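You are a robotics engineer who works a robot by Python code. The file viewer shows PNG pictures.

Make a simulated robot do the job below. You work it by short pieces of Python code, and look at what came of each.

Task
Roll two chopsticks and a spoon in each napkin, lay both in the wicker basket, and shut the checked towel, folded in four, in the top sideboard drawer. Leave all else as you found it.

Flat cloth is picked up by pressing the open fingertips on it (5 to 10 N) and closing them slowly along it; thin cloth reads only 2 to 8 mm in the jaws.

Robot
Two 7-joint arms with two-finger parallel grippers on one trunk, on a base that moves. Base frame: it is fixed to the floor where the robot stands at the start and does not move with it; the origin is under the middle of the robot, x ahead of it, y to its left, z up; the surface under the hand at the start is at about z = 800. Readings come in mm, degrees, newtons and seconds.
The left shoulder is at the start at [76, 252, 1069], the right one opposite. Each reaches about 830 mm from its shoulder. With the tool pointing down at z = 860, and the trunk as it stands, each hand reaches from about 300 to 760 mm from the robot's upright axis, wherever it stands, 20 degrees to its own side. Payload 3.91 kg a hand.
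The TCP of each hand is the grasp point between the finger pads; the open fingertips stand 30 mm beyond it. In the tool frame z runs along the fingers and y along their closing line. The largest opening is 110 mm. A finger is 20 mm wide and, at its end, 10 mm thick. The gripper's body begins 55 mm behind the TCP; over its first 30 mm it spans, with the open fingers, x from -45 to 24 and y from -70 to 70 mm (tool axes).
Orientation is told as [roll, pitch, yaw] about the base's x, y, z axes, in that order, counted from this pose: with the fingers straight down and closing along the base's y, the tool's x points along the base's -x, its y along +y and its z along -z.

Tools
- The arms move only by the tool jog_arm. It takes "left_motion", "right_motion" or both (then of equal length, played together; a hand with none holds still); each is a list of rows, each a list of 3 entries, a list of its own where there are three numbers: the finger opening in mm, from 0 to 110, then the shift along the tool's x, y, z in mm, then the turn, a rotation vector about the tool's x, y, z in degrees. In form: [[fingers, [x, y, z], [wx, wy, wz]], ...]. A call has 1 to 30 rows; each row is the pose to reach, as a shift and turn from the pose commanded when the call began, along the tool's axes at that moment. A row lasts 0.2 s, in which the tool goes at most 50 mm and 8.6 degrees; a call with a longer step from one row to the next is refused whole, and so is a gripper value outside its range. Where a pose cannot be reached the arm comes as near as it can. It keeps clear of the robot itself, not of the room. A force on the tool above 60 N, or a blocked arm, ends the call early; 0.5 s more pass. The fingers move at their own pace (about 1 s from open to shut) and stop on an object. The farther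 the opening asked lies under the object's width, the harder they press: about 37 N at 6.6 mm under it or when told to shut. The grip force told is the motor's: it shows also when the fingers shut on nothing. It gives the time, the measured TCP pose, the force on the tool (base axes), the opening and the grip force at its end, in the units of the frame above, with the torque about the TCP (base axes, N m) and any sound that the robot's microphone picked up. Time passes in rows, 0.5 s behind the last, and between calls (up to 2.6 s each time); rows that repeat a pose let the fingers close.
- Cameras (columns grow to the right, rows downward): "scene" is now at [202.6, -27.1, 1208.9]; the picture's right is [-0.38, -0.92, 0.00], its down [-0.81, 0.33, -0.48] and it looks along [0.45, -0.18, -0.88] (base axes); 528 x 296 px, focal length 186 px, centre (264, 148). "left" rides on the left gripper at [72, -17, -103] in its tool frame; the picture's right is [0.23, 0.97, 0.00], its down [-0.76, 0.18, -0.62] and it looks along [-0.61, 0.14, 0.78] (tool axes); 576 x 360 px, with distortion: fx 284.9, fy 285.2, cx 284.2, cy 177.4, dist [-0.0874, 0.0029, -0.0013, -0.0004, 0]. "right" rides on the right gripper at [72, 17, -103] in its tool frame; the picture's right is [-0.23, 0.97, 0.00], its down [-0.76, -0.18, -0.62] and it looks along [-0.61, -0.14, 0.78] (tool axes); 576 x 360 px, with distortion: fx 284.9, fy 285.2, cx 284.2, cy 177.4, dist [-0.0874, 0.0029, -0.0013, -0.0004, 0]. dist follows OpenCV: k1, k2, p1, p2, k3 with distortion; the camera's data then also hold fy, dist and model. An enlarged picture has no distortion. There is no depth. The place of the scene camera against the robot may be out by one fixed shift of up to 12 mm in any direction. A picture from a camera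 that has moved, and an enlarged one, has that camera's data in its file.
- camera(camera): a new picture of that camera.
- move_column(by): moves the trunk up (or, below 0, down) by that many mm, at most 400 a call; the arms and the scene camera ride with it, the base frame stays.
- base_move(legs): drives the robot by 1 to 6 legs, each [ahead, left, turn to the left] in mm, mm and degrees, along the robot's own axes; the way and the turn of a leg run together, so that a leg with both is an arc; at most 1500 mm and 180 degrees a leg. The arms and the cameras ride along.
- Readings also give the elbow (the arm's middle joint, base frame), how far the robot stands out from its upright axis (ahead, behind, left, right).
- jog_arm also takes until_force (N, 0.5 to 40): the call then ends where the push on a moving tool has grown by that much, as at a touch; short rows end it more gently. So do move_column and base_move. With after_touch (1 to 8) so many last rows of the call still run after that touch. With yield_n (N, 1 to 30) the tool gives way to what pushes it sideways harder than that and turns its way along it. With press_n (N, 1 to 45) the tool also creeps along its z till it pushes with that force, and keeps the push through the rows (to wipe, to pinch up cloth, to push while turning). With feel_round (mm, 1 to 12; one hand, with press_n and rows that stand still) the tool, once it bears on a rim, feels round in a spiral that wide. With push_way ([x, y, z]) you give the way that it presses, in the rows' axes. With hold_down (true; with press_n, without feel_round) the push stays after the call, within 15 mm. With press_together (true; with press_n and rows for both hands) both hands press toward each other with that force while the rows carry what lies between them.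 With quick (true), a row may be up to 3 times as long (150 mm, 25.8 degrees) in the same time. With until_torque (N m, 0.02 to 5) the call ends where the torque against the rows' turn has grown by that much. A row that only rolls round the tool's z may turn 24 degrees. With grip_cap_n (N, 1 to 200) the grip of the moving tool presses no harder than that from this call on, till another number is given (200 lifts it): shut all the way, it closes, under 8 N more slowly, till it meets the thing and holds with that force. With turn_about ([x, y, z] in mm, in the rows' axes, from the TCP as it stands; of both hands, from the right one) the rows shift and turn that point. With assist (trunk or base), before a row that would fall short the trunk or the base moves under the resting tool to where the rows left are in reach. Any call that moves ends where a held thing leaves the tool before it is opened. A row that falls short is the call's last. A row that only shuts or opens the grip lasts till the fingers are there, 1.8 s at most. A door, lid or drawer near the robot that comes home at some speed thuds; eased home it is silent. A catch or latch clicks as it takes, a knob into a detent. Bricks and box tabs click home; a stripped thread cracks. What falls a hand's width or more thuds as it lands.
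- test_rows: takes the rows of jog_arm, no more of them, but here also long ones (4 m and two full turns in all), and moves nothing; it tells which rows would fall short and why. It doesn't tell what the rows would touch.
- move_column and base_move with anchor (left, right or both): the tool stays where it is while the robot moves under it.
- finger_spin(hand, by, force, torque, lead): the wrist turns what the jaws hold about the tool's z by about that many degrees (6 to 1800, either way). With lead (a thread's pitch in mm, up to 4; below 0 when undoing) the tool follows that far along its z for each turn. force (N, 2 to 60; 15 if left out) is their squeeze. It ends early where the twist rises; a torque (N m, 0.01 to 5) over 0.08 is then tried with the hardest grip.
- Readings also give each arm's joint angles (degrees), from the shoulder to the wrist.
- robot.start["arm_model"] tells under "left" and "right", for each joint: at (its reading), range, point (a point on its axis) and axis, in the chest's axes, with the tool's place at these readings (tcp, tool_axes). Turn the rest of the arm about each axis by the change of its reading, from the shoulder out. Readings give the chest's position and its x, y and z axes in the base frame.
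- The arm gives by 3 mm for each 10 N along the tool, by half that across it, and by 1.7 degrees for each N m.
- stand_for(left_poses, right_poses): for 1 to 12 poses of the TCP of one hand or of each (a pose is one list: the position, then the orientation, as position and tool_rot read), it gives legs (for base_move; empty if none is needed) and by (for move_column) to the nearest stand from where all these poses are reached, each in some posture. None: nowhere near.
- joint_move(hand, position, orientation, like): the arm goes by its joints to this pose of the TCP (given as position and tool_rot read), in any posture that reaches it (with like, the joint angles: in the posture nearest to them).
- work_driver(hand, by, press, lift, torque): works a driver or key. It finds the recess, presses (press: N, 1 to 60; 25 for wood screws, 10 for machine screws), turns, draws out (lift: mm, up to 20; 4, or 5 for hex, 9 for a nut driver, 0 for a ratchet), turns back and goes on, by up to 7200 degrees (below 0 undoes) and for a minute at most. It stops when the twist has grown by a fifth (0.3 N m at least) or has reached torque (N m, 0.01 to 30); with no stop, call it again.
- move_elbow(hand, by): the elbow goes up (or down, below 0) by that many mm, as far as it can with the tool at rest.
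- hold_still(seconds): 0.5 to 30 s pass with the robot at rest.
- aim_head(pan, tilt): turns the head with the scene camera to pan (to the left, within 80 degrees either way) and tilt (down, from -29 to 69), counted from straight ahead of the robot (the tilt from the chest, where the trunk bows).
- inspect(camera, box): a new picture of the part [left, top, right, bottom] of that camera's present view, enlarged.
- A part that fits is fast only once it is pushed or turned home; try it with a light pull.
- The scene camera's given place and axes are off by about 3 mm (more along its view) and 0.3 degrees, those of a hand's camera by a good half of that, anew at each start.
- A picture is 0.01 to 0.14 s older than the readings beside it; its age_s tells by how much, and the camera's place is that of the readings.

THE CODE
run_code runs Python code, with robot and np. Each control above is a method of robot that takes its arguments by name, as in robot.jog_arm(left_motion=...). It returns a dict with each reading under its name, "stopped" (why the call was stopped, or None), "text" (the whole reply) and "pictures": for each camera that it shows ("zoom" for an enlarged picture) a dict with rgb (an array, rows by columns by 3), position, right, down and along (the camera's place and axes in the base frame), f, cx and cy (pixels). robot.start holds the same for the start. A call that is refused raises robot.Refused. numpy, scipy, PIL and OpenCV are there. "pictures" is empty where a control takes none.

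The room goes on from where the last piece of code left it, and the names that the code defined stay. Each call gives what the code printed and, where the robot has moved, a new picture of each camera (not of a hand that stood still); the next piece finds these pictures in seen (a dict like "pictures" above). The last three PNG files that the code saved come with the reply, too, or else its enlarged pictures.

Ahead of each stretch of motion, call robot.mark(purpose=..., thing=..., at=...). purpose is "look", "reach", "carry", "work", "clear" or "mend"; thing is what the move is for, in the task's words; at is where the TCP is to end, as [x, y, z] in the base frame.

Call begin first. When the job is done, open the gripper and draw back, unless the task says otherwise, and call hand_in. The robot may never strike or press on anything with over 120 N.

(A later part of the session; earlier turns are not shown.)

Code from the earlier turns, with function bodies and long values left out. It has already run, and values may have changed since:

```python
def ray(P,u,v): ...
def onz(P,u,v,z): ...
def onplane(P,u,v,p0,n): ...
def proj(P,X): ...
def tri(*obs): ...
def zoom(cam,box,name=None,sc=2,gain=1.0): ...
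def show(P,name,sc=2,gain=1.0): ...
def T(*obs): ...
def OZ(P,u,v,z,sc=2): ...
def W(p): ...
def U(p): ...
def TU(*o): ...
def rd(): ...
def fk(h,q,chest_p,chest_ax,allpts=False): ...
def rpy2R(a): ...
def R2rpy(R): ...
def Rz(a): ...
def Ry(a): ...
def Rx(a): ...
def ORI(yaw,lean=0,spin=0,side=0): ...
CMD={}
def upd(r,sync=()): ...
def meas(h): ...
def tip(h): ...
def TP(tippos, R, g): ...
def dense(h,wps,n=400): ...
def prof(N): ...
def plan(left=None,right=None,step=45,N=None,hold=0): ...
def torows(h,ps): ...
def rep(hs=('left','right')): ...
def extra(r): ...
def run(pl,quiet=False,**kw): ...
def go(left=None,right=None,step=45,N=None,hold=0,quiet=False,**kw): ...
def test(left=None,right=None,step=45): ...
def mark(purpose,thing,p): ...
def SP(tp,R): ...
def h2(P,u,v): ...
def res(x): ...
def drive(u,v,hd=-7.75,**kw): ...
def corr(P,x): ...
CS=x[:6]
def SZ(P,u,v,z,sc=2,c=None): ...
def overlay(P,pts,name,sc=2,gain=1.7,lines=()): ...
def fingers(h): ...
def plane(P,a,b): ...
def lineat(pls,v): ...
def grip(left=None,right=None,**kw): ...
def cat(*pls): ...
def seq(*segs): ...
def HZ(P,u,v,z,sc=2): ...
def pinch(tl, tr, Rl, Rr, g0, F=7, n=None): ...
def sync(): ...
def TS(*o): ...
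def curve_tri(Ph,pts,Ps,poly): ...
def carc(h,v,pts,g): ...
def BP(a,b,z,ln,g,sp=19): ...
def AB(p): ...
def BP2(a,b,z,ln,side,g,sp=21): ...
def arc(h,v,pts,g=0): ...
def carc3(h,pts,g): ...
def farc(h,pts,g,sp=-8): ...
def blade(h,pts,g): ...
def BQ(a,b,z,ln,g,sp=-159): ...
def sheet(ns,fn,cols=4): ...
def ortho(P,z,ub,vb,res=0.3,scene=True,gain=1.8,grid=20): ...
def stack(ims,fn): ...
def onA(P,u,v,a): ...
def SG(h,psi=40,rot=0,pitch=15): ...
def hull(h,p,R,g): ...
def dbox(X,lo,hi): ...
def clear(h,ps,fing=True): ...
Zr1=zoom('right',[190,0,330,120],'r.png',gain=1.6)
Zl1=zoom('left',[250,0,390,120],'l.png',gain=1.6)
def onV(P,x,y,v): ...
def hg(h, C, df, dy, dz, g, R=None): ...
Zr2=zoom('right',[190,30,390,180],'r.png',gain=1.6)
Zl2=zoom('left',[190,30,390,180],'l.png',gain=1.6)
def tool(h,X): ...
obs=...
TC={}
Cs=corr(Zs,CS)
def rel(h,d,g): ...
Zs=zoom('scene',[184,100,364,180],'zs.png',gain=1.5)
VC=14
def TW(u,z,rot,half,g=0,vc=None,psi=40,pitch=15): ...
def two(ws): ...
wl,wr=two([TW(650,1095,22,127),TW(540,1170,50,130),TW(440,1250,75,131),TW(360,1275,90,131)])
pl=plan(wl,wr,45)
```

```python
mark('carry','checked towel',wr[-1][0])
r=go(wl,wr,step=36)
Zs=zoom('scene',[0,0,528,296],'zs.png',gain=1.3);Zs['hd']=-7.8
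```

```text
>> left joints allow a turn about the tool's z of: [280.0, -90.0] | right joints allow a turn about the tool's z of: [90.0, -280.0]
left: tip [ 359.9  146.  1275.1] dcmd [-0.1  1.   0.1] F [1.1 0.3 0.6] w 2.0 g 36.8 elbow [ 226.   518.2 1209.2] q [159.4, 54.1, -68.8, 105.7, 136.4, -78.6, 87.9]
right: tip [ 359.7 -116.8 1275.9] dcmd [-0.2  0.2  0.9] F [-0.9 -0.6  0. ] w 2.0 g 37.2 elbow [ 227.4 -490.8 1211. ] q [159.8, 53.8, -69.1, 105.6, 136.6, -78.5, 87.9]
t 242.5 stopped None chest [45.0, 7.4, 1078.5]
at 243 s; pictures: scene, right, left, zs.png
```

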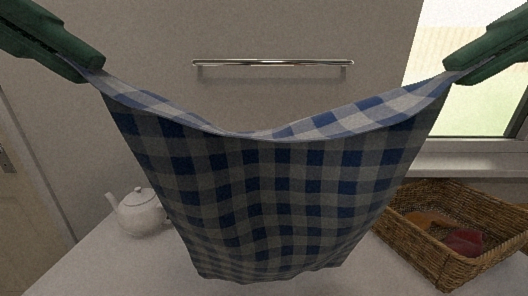

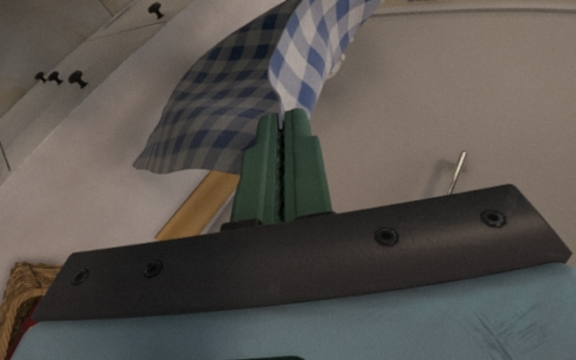

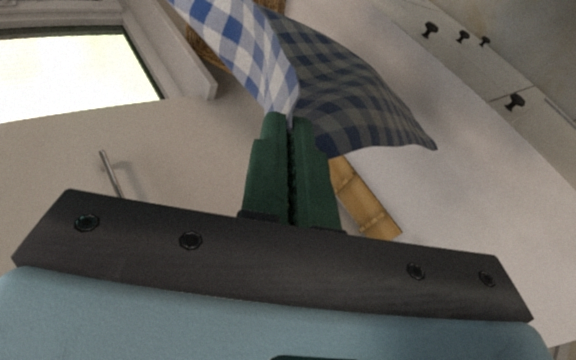

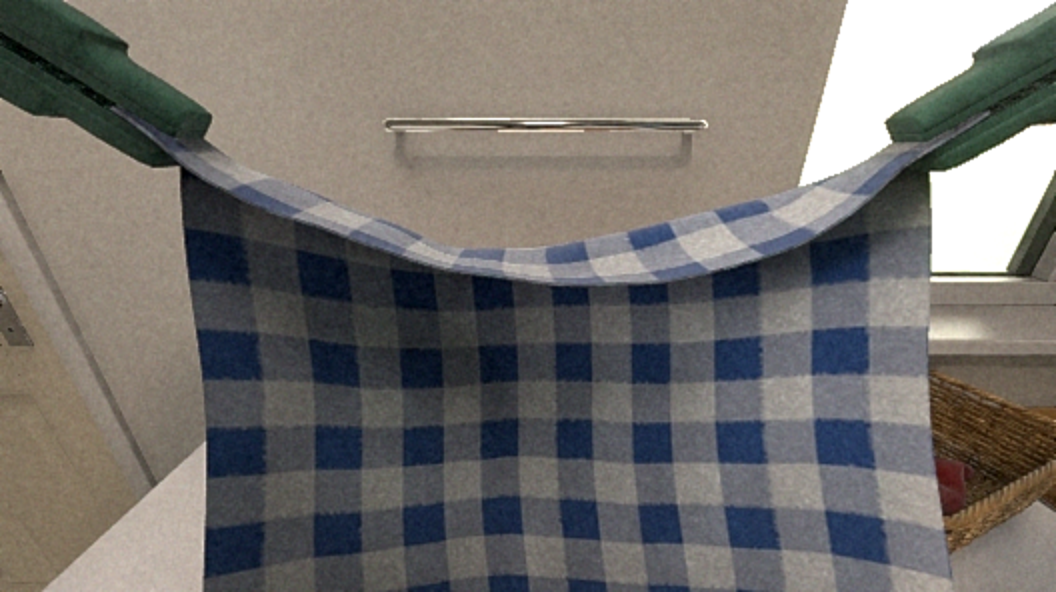

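```python
ZsH=Zs
r=robot.aim_head(pan=0,tilt=52);upd(r)
Zs=zoom('scene',[0,0,528,296],'zs.png',gain=1.5);Zs['hd']=-7.8
Zr=zoom('right',[0,0,576,360],'r.png',gain=1.3)
Zl=zoom('left',[0,0,576,360],'l.png',gain=1.3)
print(U(Zs['position']))
```

```text
[ 204.    13.7 1219.9]
at 249 s; pictures: scene, zs.png, r.png, l.png
```

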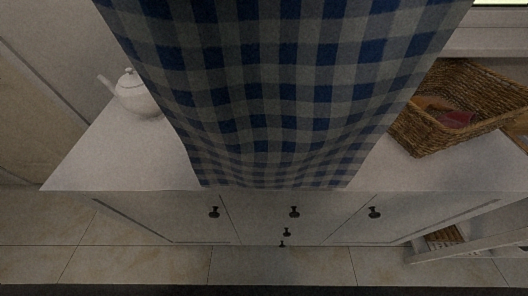

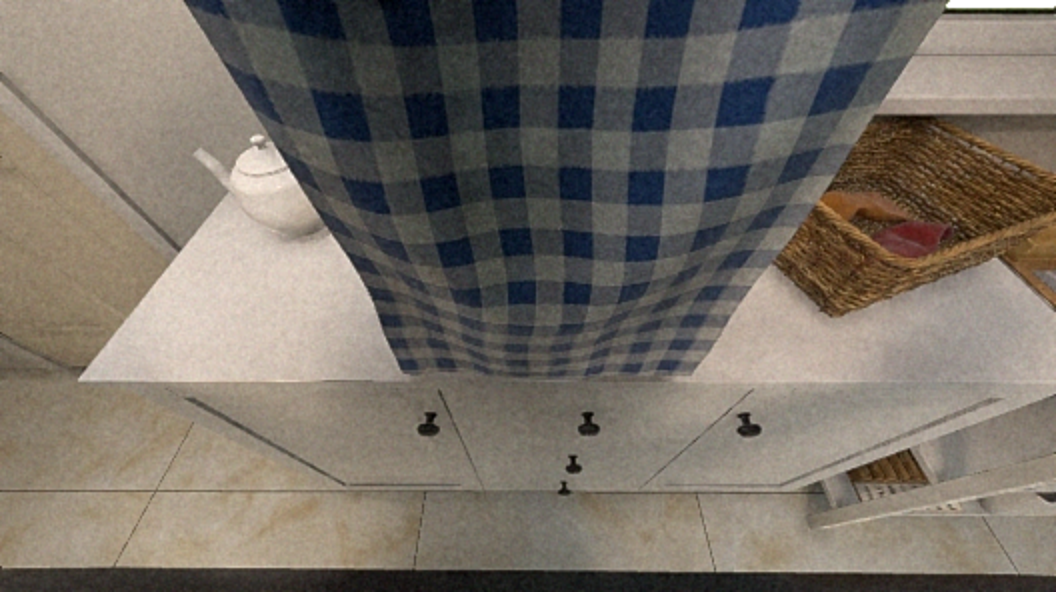

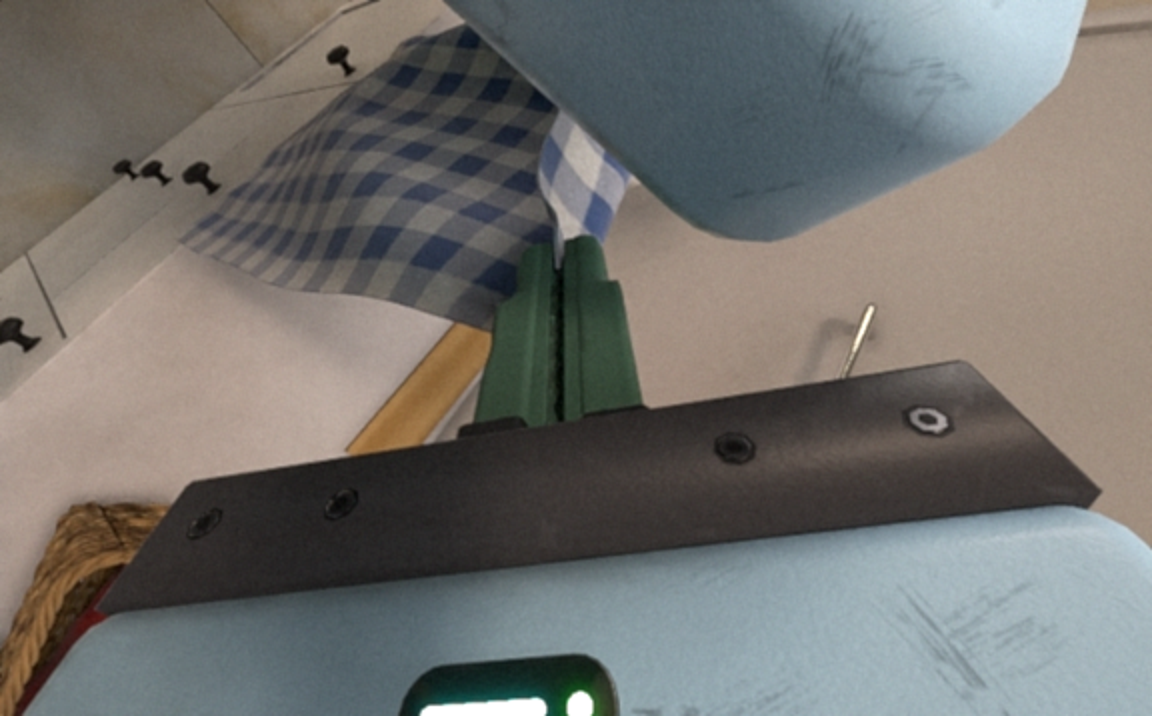

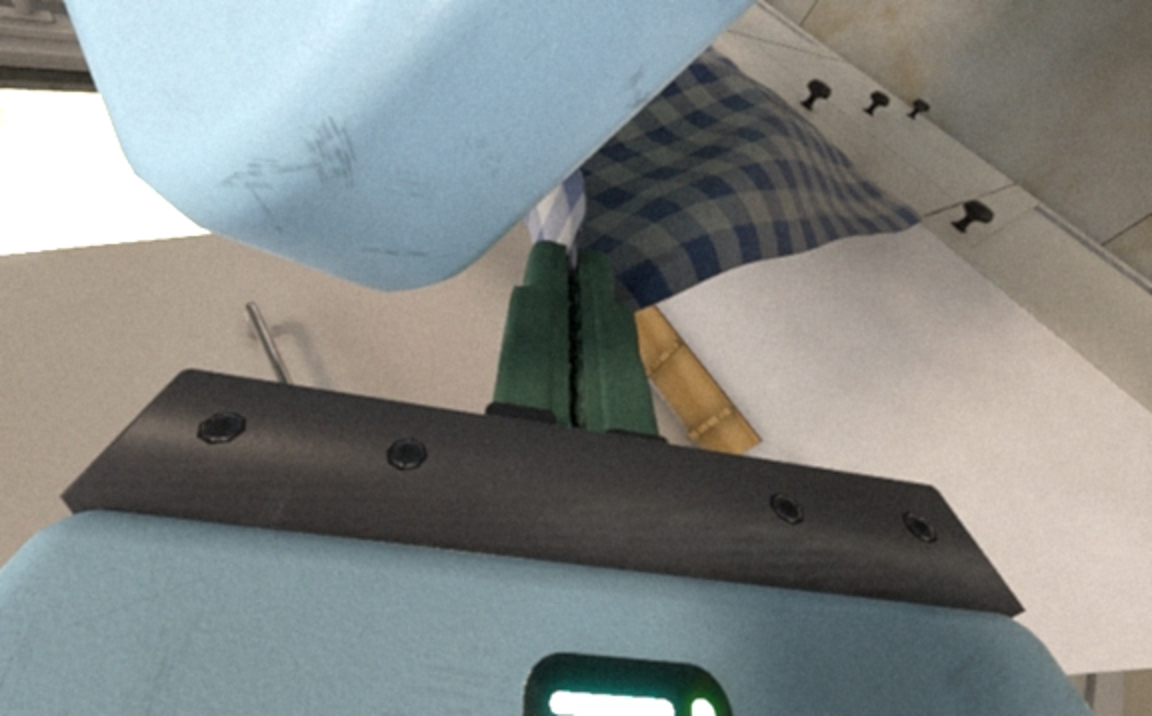

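```python
Cs=corr(Zs,CS)
print('BL',TU((Cs,402,374),(Zl,920,218)),'BR',TU((Cs,692,375),(Zr,178,240)))
print('edge',[SZ(Zs,x,y,800) for x,y in((82,380),(300,380),(800,383),(1000,384))])
print('knobs',TU((Cs,588,428),(Zr,196,176),(Zl,818,89)),TU((Cs,428,429),(Zl,978,211),(Zr,338,54)))
Za=zoom('scene',[185,160,365,215],'za.png',gain=1.8);Za['hd']=-7.8
Zl4=zoom('left',[340,10,480,140],'l.png',gain=1.8)
Zr4=zoom('right',[80,10,240,160],'r.png',gain=1.8)
```

```text
BL (array([371.3, 161.1, 869.6]), [0.0, 0.0]) BR (array([ 378.8, -159.2,  848.9]), [3.8, 3.8])
edge [array([393.6, 583.6, 800. ]), array([395.6, 312.4, 800. ]), array([ 396.3, -314.1,  800. ]), array([ 396.8, -565.6,  800. ])]
knobs (array([384.4, -74.9, 641.4]), [8.9, 6.3, 2.7]) (array([377.2, 174. , 649.5]), [10.0, 1.0, 9.1])
at 249 s; pictures: za.png, l.png, r.png
```

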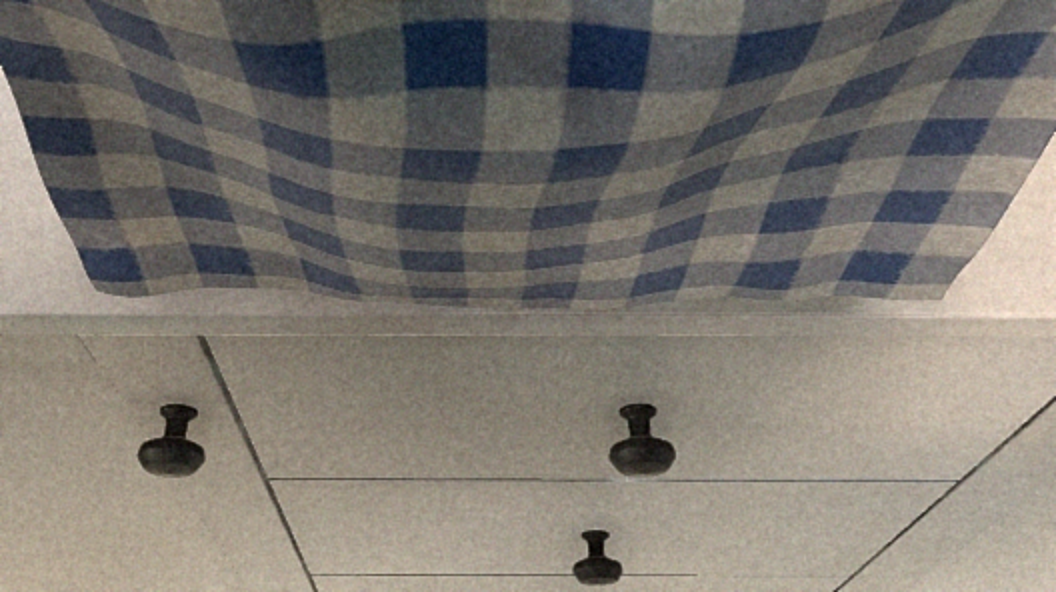

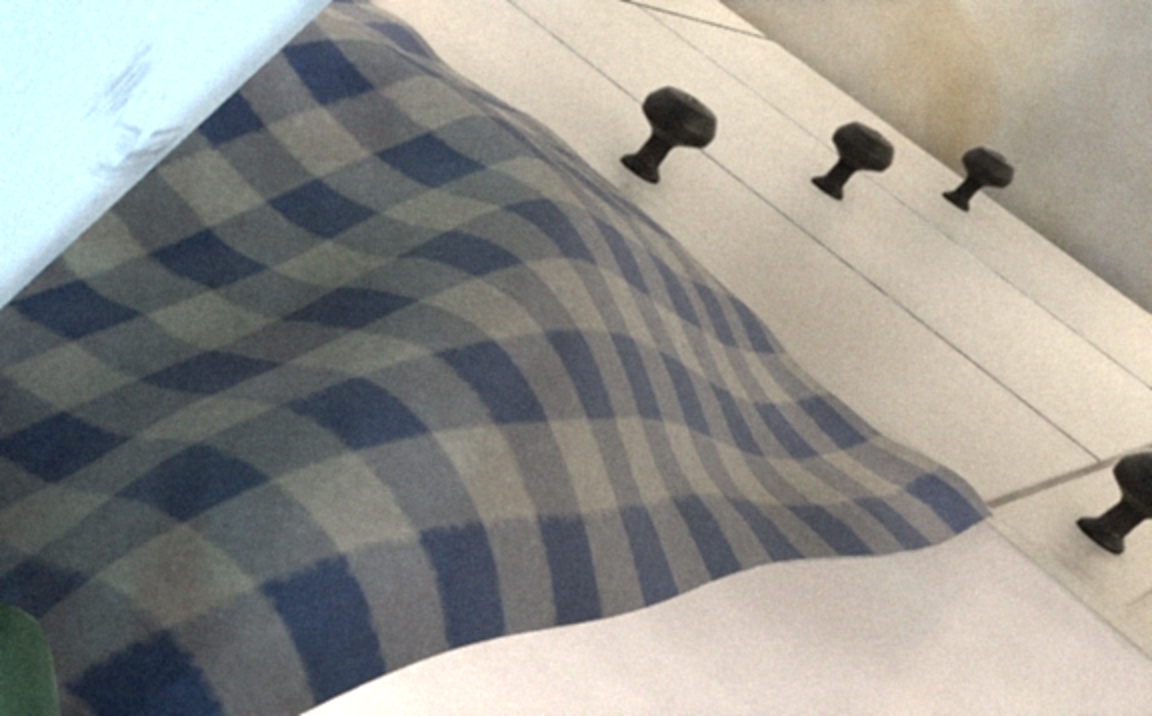

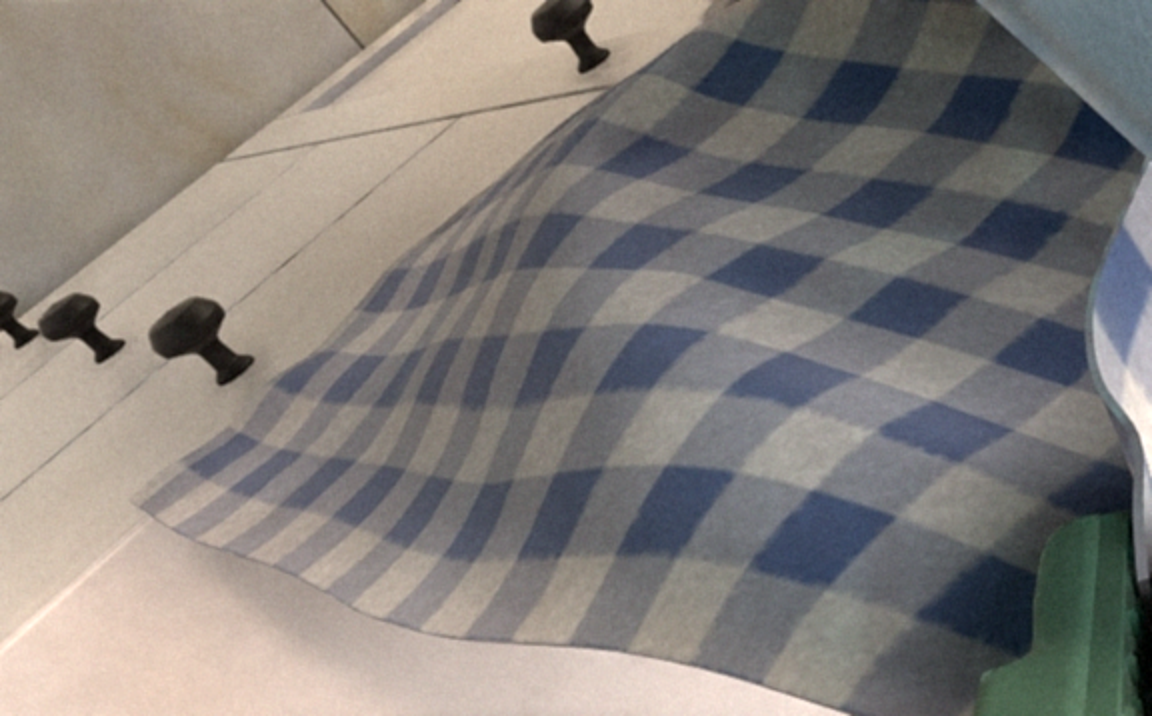

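```python
wl,wr=two([TW(354,1238,90,137),TW(364,1206,90,139),TW(415,1198,90,139),TW(468,1192,90,139)])
wl2,wr2=two([TW(550,1100,90,139),TW(640,1015,90,139),TW(540,915,90,139),TW(425,822,90,139)])
r=test(wl+wl2,wr+wr2,50)
pl=plan(wl+wl2,wr+wr2,50)
for h in pl: print(h,clear(h,pl[h]))
mark('work','checked towel',wr[-1][0])
r=go(wl,wr,step=20)
Za=zoom('scene',[164,110,384,215],'za.png',gain=1.8);Za['hd']=-7.8
Zl=zoom('left',[0,0,576,360],'l.png',gain=1.3)
Zr=zoom('right',[0,0,576,360],'r.png',gain=1.3)
```

```text
16 rows: every row is in reach
left {'table': (14, 15), 'handle': (96, 10)}
right {'table': (14, 15), 'basket': (68, 13)}
  >> left joints allow a turn about the tool's z of: [260.0, -110.0] | right joints allow a turn about the tool's z of: [110.0, -260.0]
left: tip [ 467.8  154.7 1192. ] dcmd [-0.3  1.6  0.1] F [0.9 0.3 0.7] w 2.0 g 36.6 elbow [ 269.3  512.1 1152. ] q [140.8, 52.4, -66.5, 101.1, 125.3, -76.0, 75.6]
right: tip [ 467.5 -125.  1192.5] dcmd [-0.5 -0.1  0.4] F [-0.8 -0.5  0.1] w 2.0 g 36.7 elbow [ 270.1 -484.9 1153.1] q [141.2, 52.4, -67.2, 101.1, 125.8, -75.3, 75.6]
t 251.3 stopped None chest [44.8, 7.5, 1078.3]
at 252 s; pictures: scene, right, left, za.png, l.png, r.png
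```

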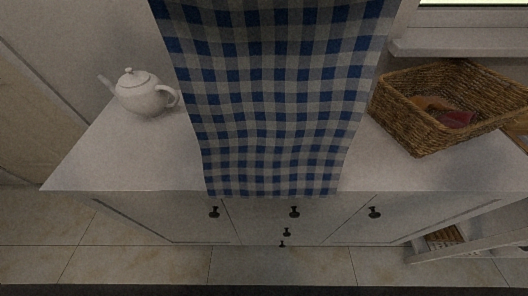

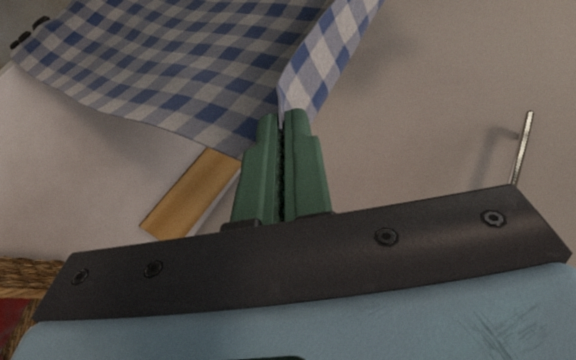

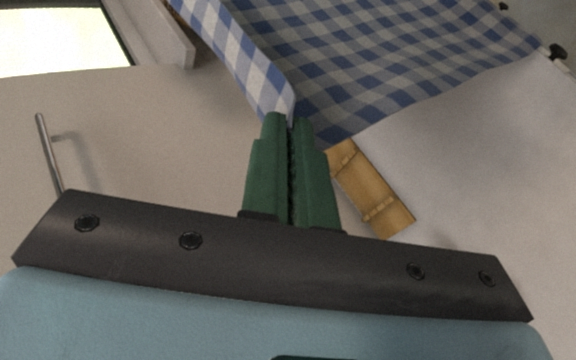

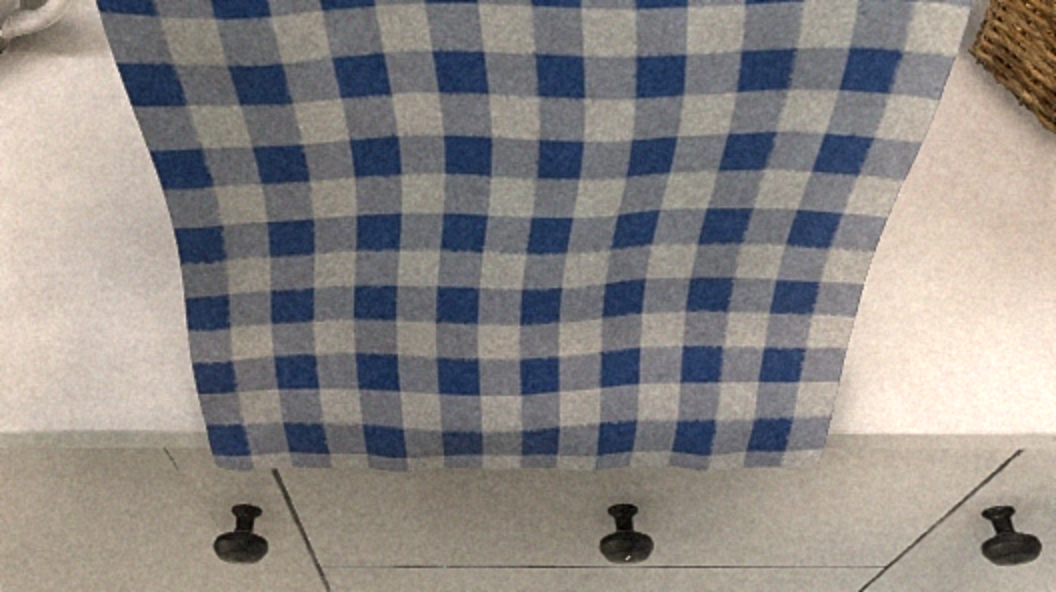

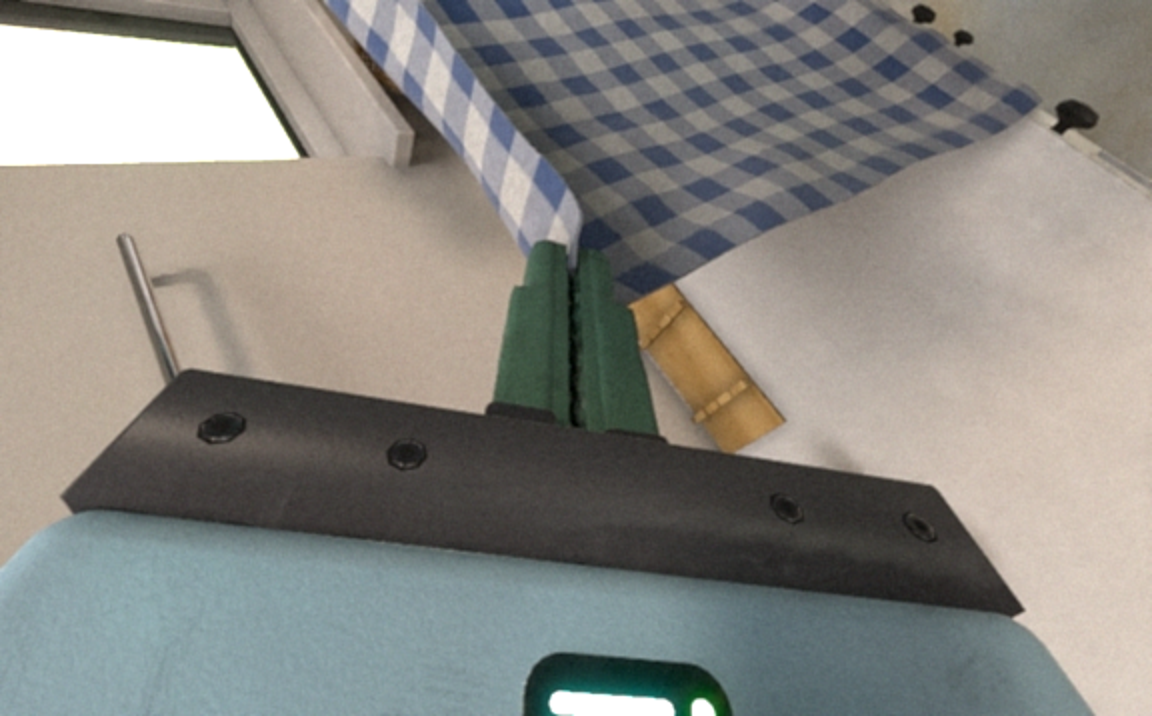

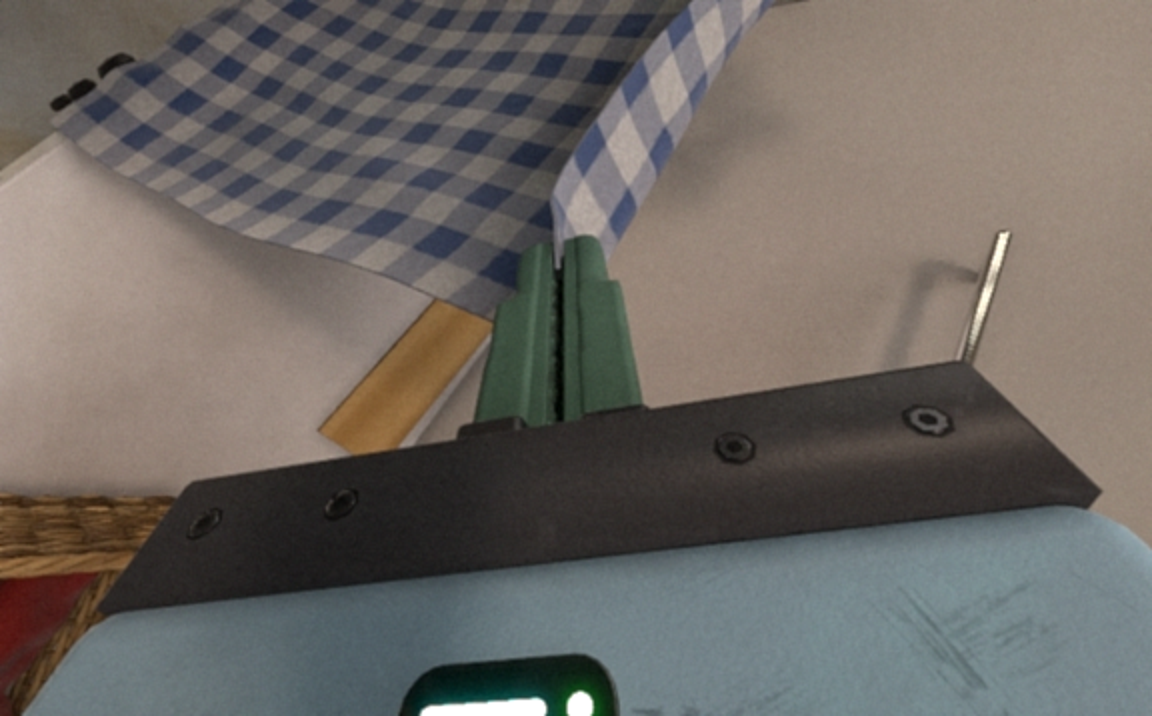

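```python
print([SZ(Za,x,y,797) for x,y in((216,468),(500,470),(820,468))])
wl,wr=two([TW(503,1188,90,139),TW(535,1160,90,139),TW(580,1110,90,139)])
mark('work','checked towel',wr[-1][0])
r=go(wl,wr,step=22)
Za=zoom('scene',[164,90,384,215],'za.png',gain=1.8);Za['hd']=-7.8
```

```text
[array([375.8, 161.2, 797. ]), array([375.7,  16.3, 797. ]), array([ 378. , -147.7,  797. ])]
  >> left joints allow a turn about the tool's z of: [230.0, -120.0] | right joints allow a turn about the tool's z of: [120.0, -230.0]
left: tip [ 579.9  154.2 1109.7] dcmd [-0.1  1.1 -0.2] F [0.8 0.2 1.1] w 2.0 g 37.2 elbow [ 312.2  479.4 1116. ] q [130.1, 44.7, -70.5, 85.0, 119.8, -72.6, 59.3]
right: tip [ 580.  -124.7 1110.2] dcmd [0.2 0.3 0.2] F [-0.5 -0.8  0.3] w 2.0 g 37.0 elbow [ 313.7 -451.9 1117. ] q [130.1, 44.5, -70.5, 84.8, 120.2, -72.6, 59.1]
t 254.3 stopped None chest [44.6, 7.4, 1080.0]
at 255 s; pictures: scene, right, left, za.png
```

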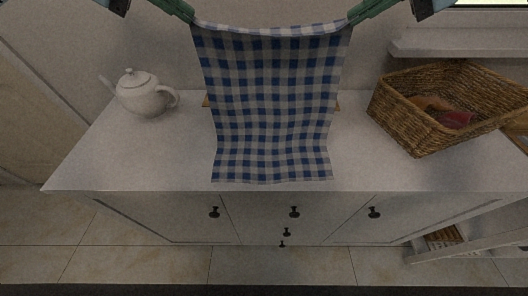

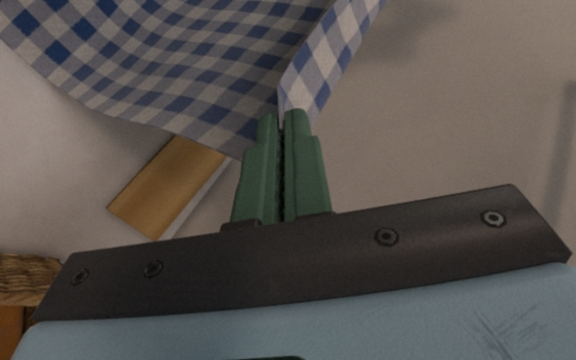

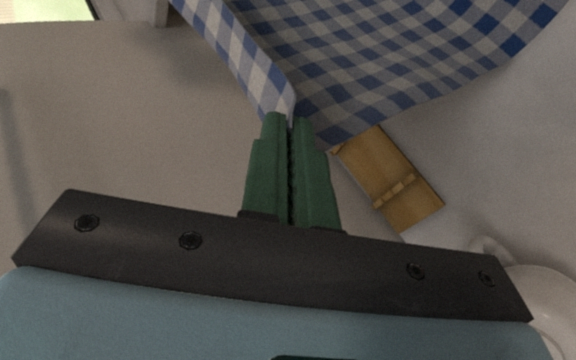

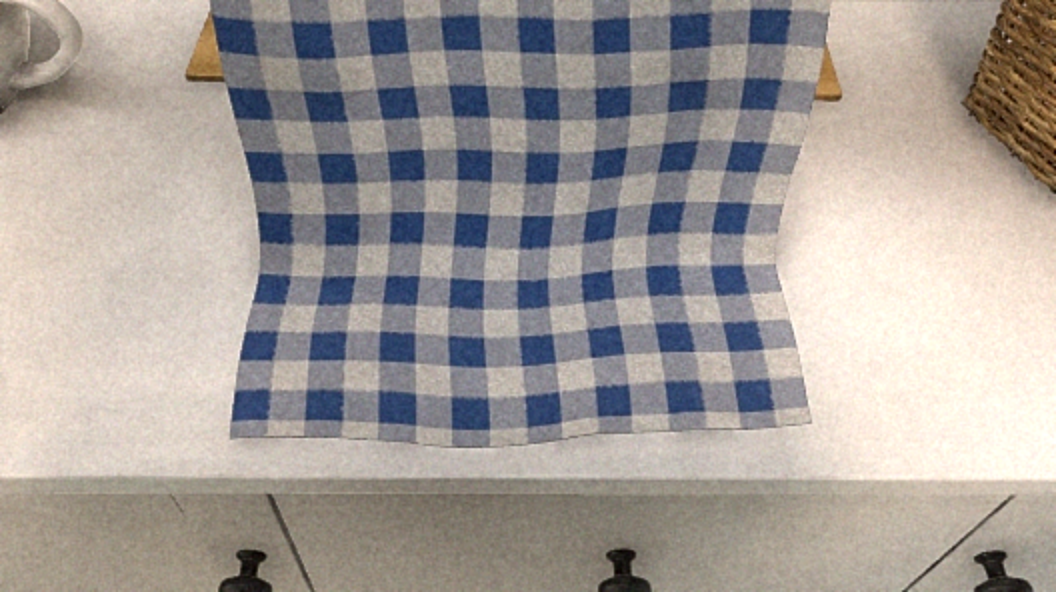

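```python
print('hem',[SZ(Za,x,y,802) for x,y in((230,438),(350,438),(470,447),(600,434),(811,423))])
print('rows L',[SZ(Za,x,y,802) for x,y in((232,420),(236,390),(241,361),(247,332),(253,304),(258,276))])
print('rows R',[SZ(Za,x,y,802) for x,y in((808,408),(804,378),(797,349),(790,321),(784,293))])
Zw=zoom('scene',[164,0,384,125],'zw.png',gain=1.8);Zw['hd']=-7.8
```

```text
hem [array([416.5, 162.7, 802. ]), array([416.9,  97.6, 802. ]), array([412.1,  32.4, 802. ]), array([420.4, -38.5, 802. ]), array([ 428.1, -155.4,  802. ])]
rows L [array([427.4, 163.6, 802. ]), array([446.4, 164.7, 802. ]), array([465.6, 165.2, 802. ]), array([485.7, 165.1, 802. ]), array([506.1, 164.9, 802. ]), array([527.4, 165.2, 802. ])]
rows R [array([ 437.4, -155.8,  802. ]), array([ 456.9, -157.8,  802. ]), array([ 476.5, -158. ,  802. ]), array([ 496.3, -158. ,  802. ]), array([ 517.1, -158.7,  802. ])]
at 255 s; pictures: zw.png
```

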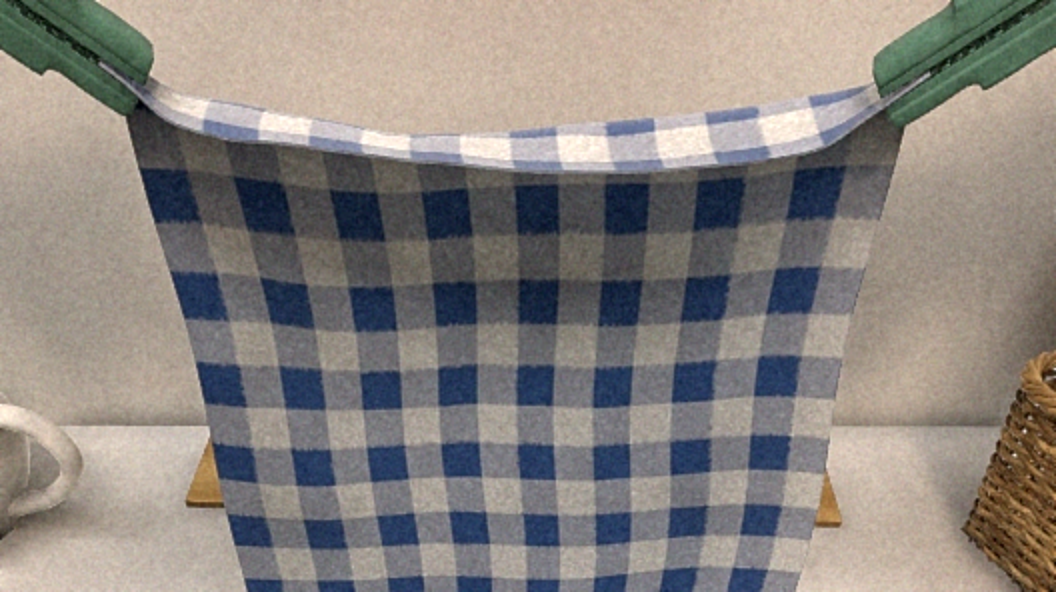

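```python
Cw=corr(Zw,CS)
def onU(C,x,y,u):
    p0=U(OZ(C,x,y,1100));p1=U(OZ(C,x,y,900));t=(u-p0[0])/(p1[0]-p0[0]);return (p0+t*(p1-p0)).round(1)
for h,(x,y) in(('left',(139,93)),('right',(882,99))):
    p,R=meas(h);q=p+R@[10,0,30];print(h,q.round(1),onU(Cw,x,y,q[0]))
print('held corners',onU(Cw,100,63,572),onU(Cw,928,73,572))
print('board',SZ(Zw,187,503,806),SZ(Zw,841,522,806))
```

```text
left [ 570.3  151.6 1109.7] [ 570.3  154.9 1114.9]
right [ 570.3 -122.1 1110.3] [ 570.3 -119.1 1114.8]
held corners [ 572.   166.7 1123.6] [ 572.  -133.4 1122.5]
board [710.4 246.3 806. ] [ 694.4 -235.5  806. ]
at 255 s; pictures: none, as the robot has not moved
```

```python
def TW2(u,z,vc,du=0,rot=90,half=139,g=0,psi=40):
    return TP([u-du,vc+half,z],SG('left',psi,rot,15),g),TP([u+du,vc-half,z],SG('right',psi,rot,15),g)
wl,wr=two([TW2(622,1045,9,1),TW2(634,1000,7,2),TW2(572,975,5,3),TW2(508,926,3,4),TW2(466,868,2,5)])
pl=plan(wl,wr,26)
for h in pl: print(h,clear(h,pl[h]),len(pl[h]))
mark('work','checked towel',wr[-1][0])
r=run(pl)
Za=zoom('scene',[164,90,384,215],'za.png',gain=1.8);Za['hd']=-7.8
Zl=zoom('left',[0,0,576,360],'l.png',gain=1.3)
Zr=zoom('right',[0,0,576,360],'r.png',gain=1.3)
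```

```text
left {'table': (60, 14), 'handle': (111, 5)} 15
right {'table': (60, 14), 'basket': (65, 14)} 15
  >> left joints allow a turn about the tool's z of: [230.0, -110.0] | right joints allow a turn about the tool's z of: [120.0, -230.0]
left: tip [461.5 142.  868.6] dcmd [0.5 1.  0.5] F [ 0.6 -0.   1.1] w 2.0 g 37.2 elbow [ 229.8  549.9 1019.9] q [105.7, 63.4, -81.2, 122.0, 100.3, -41.6, 64.1]
right: tip [ 470.4 -136.5  869.2] dcmd [-0.7  0.6  1.3] F [-0.6 -0.9  0.1] w 2.0 g 37.3 elbow [ 220.5 -529.1 1022. ] q [105.1, 65.5, -79.9, 119.8, 104.5, -43.2, 58.6]
t 259.1 stopped None chest [45.4, 7.3, 1076.2]
at 259 s; pictures: scene, right, left, za.png, l.png, r.png
```

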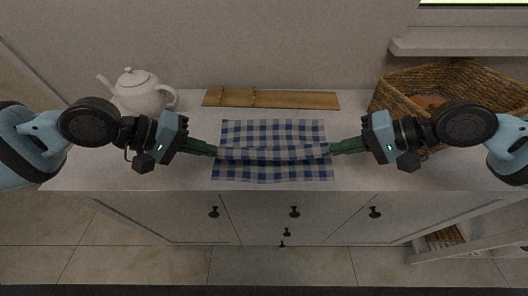

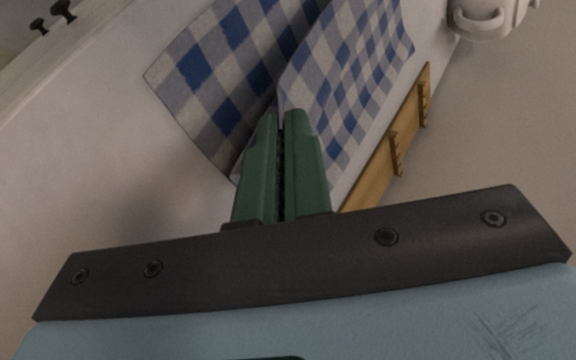

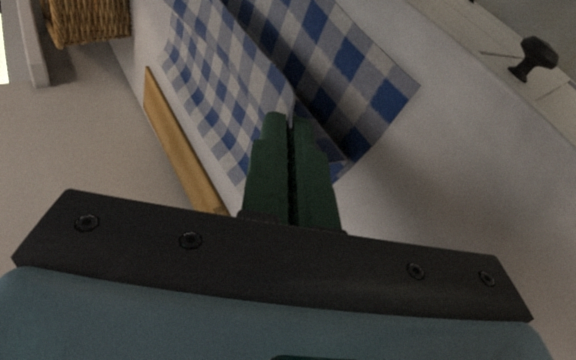

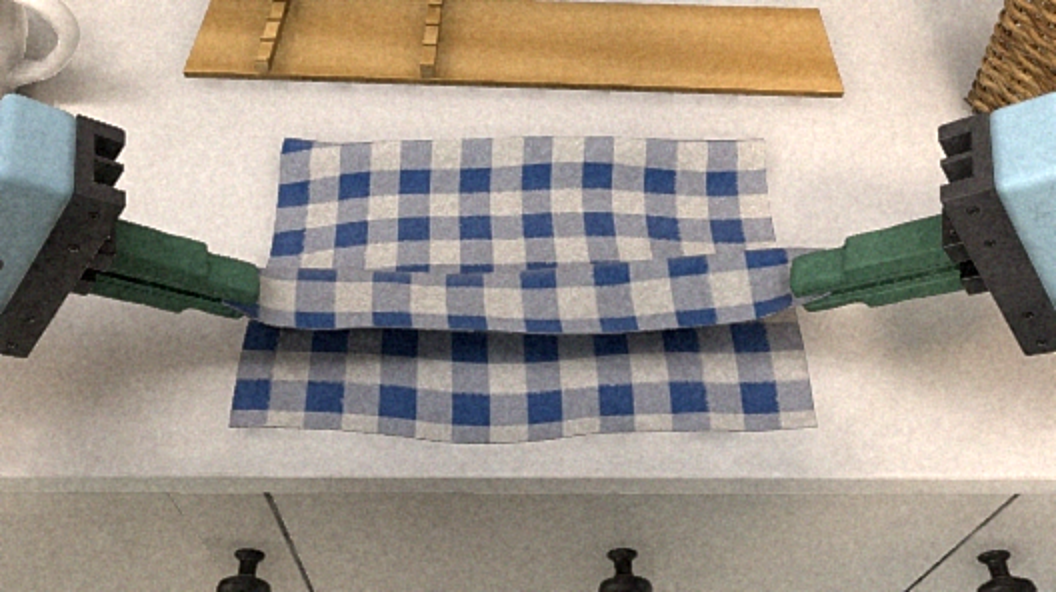

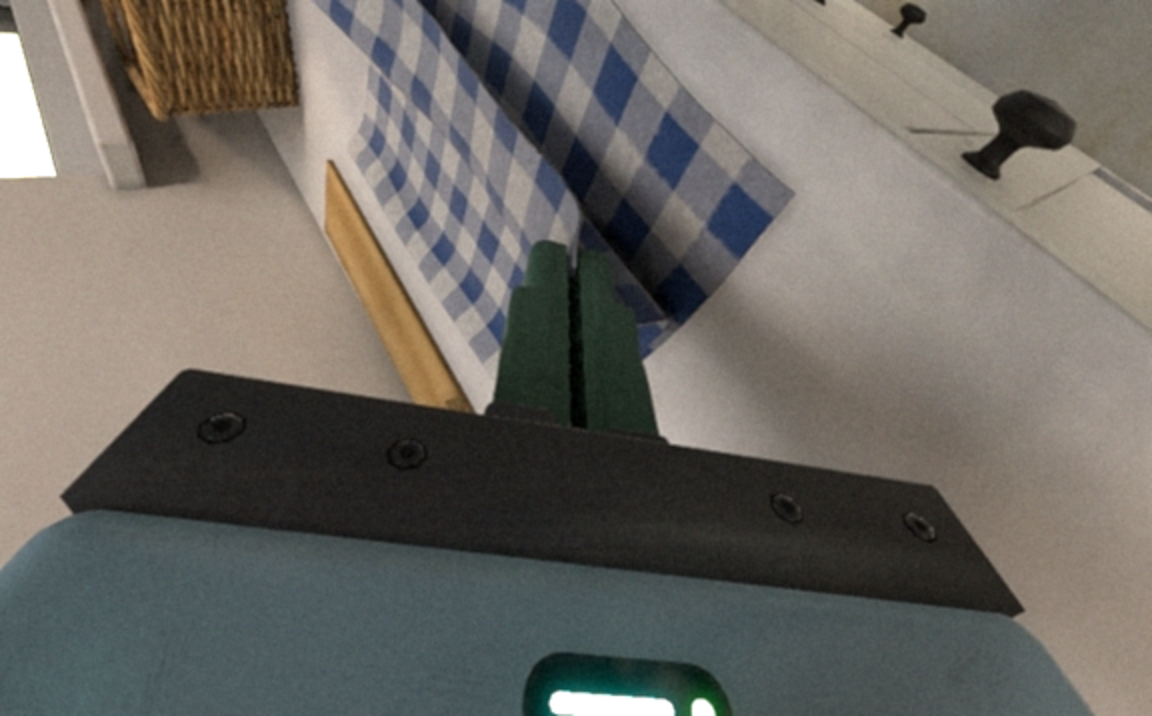

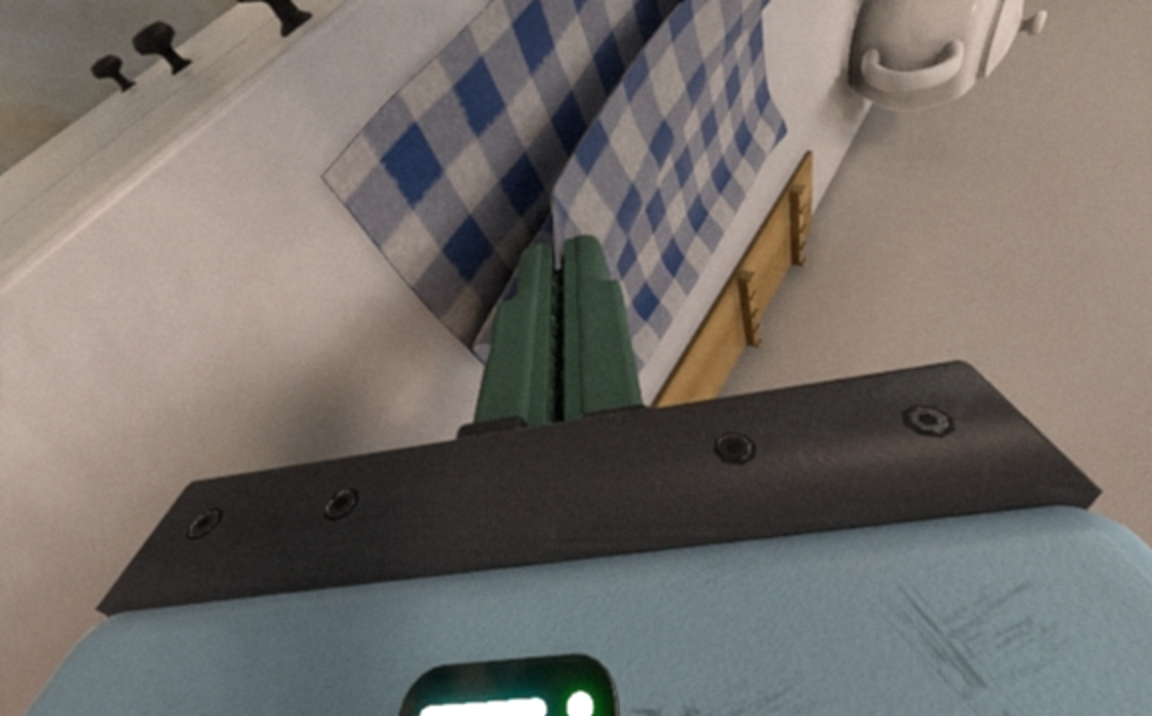

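```python
print('hem',[SZ(Za,x,y,802) for x,y in((230,427),(350,432),(480,443),(620,432),(817,427))])
print('fold',[SZ(Za,x,y,806) for x,y in((284,139),(350,143),(450,140),(550,136),(650,139),(765,140))])
print('hand cams: corners',HZ(Zl,794,192,802),HZ(Zr,323,176,802))
Ca=corr(Za,CS)
print('tri corners',TU((Ca,230,427),(Zl,794,192)),TU((Ca,817,427),(Zr,323,176)))
print('held corners',SZ(Za,222,303,880),SZ(Za,831,293,880))
for h,(x,y) in(('left',(250,315)),('right',(803,306))):
    p,R=meas(h);q=p+R@[10,0,30];print(h,q.round(1),SZ(Za,x,y,q[2]))
print('top hem mid',SZ(Za,520,333,850),SZ(Za,520,333,840))
```

```text
hem [array([422.1, 162.7, 802. ]), array([419.6,  97.4, 802. ]), array([413.5,  27. , 802. ]), array([420.7, -48.7, 802. ]), array([ 424.6, -156.4,  802. ])]
fold [array([641.7, 163.8, 806. ]), array([638.1, 117.9, 806. ]), array([641.8,  49.2, 806. ]), array([646.5, -20.1, 806. ]), array([644.2, -89.3, 806. ]), array([ 644.1, -168.9,  806. ])]
hand cams: corners [419.1 160.5 802. ] [ 423.7 -155.5  802. ]
tri corners (array([418.7, 161.4, 806.6]), [1.0, 1.0]) (array([ 423.6, -155.8,  803.4]), [0.2, 0.2])
held corners [448.8 154.2 880. ] [ 457.6 -146.9  880. ]
left [451.8 139.4 868.6] [449.7 143.  868.6]
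right [ 460.8 -133.9  869.2] [ 457.2 -136.1  869.2]
top hem mid [452.4   6.7 850. ] [459.2   6.1 840. ]
at 259 s; pictures: none, as the robot has not moved
```

```python
def fin(h,u,dv,z,g,psi=48):
    s=1 if h=='left' else -1
    return TP([u,2+s*(139+dv),z],SG(h,psi,90,15),g)
a=dict(left=[fin('left',440,0,838,0,45),fin('left',434,1,820,0)],right=[fin('right',444,0,838,0,45),fin('right',438,1,820,0)],step=18)
pl=seq(a)
for h in pl: print(h,clear(h,pl[h]),len(pl[h]))
mark('work','checked towel',a['right'][-1][0])
r=run(pl)
Za=zoom('scene',[164,90,384,215],'za.png',gain=1.8);Za['hd']=-7.8
if not r['stopped']:
    mark('clear','checked towel',fin('right',430,75,880,25)[0])
    r=run(seq(dict(left=[fin('left',434,-2,823,14)],right=[fin('right',438,-2,823,14)],N=2),
      dict(left=[fin('left',432,28,826,18),fin('left',428,52,845,22),fin('left',426,75,880,25)],right=[fin('right',436,28,826,18),fin('right',432,52,845,22),fin('right',430,75,880,25)],step=20)))
Zb=zoom('scene',[164,90,384,215],'zb.png',gain=1.8);Zb['hd']=-7.8
```

```text
left {'table': (13, 4)} 5
right {'table': (13, 4), 'basket': (68, 0)} 5
  >> left joints allow a turn about the tool's z of: [240.0, -90.0] | right joints allow a turn about the tool's z of: [100.0, -240.0]
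left: tip [434.2 141.9 820.5] dcmd [ 0.3 -0.1  0.5] F [0.6 0.1 0.8] w 2.0 g 37.0 elbow [ 235.6  545.7 1017.1] q [105.3, 62.1, -87.0, 125.5, 87.8, -44.1, 73.7]
right: tip [ 438.2 -137.7  821.1] dcmd [0.1 0.2 1. ] F [-0.5 -0.9  0.2] w 2.0 g 36.9 elbow [ 219.4 -528.2 1018.9] q [104.2, 65.4, -85.5, 124.6, 92.0, -44.5, 67.6]
t 260.6 stopped None chest [44.8, 7.4, 1078.3]
  >> left joints allow a turn about the tool's z of: [230.0, -110.0] | right joints allow a turn about the tool's z of: [120.0, -220.0]
left: tip [426.9 216.4 880.5] dcmd [0.8 0.4 0.5] F [0.4 0.2 0.9] w 24.9 g 0.0 elbow [ 172.5  579.4 1045.9] q [108.2, 75.0, -79.4, 126.6, 105.5, -52.1, 59.3]
right: tip [ 429.8 -211.9  880.9] dcmd [-0.1  0.   0.9] F [-0.7 -0.8  0. ] w 24.9 g 0.0 elbow [ 159.6 -557.5 1048. ] q [106.8, 77.6, -77.8, 124.5, 109.3, -53.6, 53.6]
t 263.1 stopped None chest [44.9, 7.4, 1078.2]
at 263 s; pictures: scene, right, left, za.png, zb.png
```

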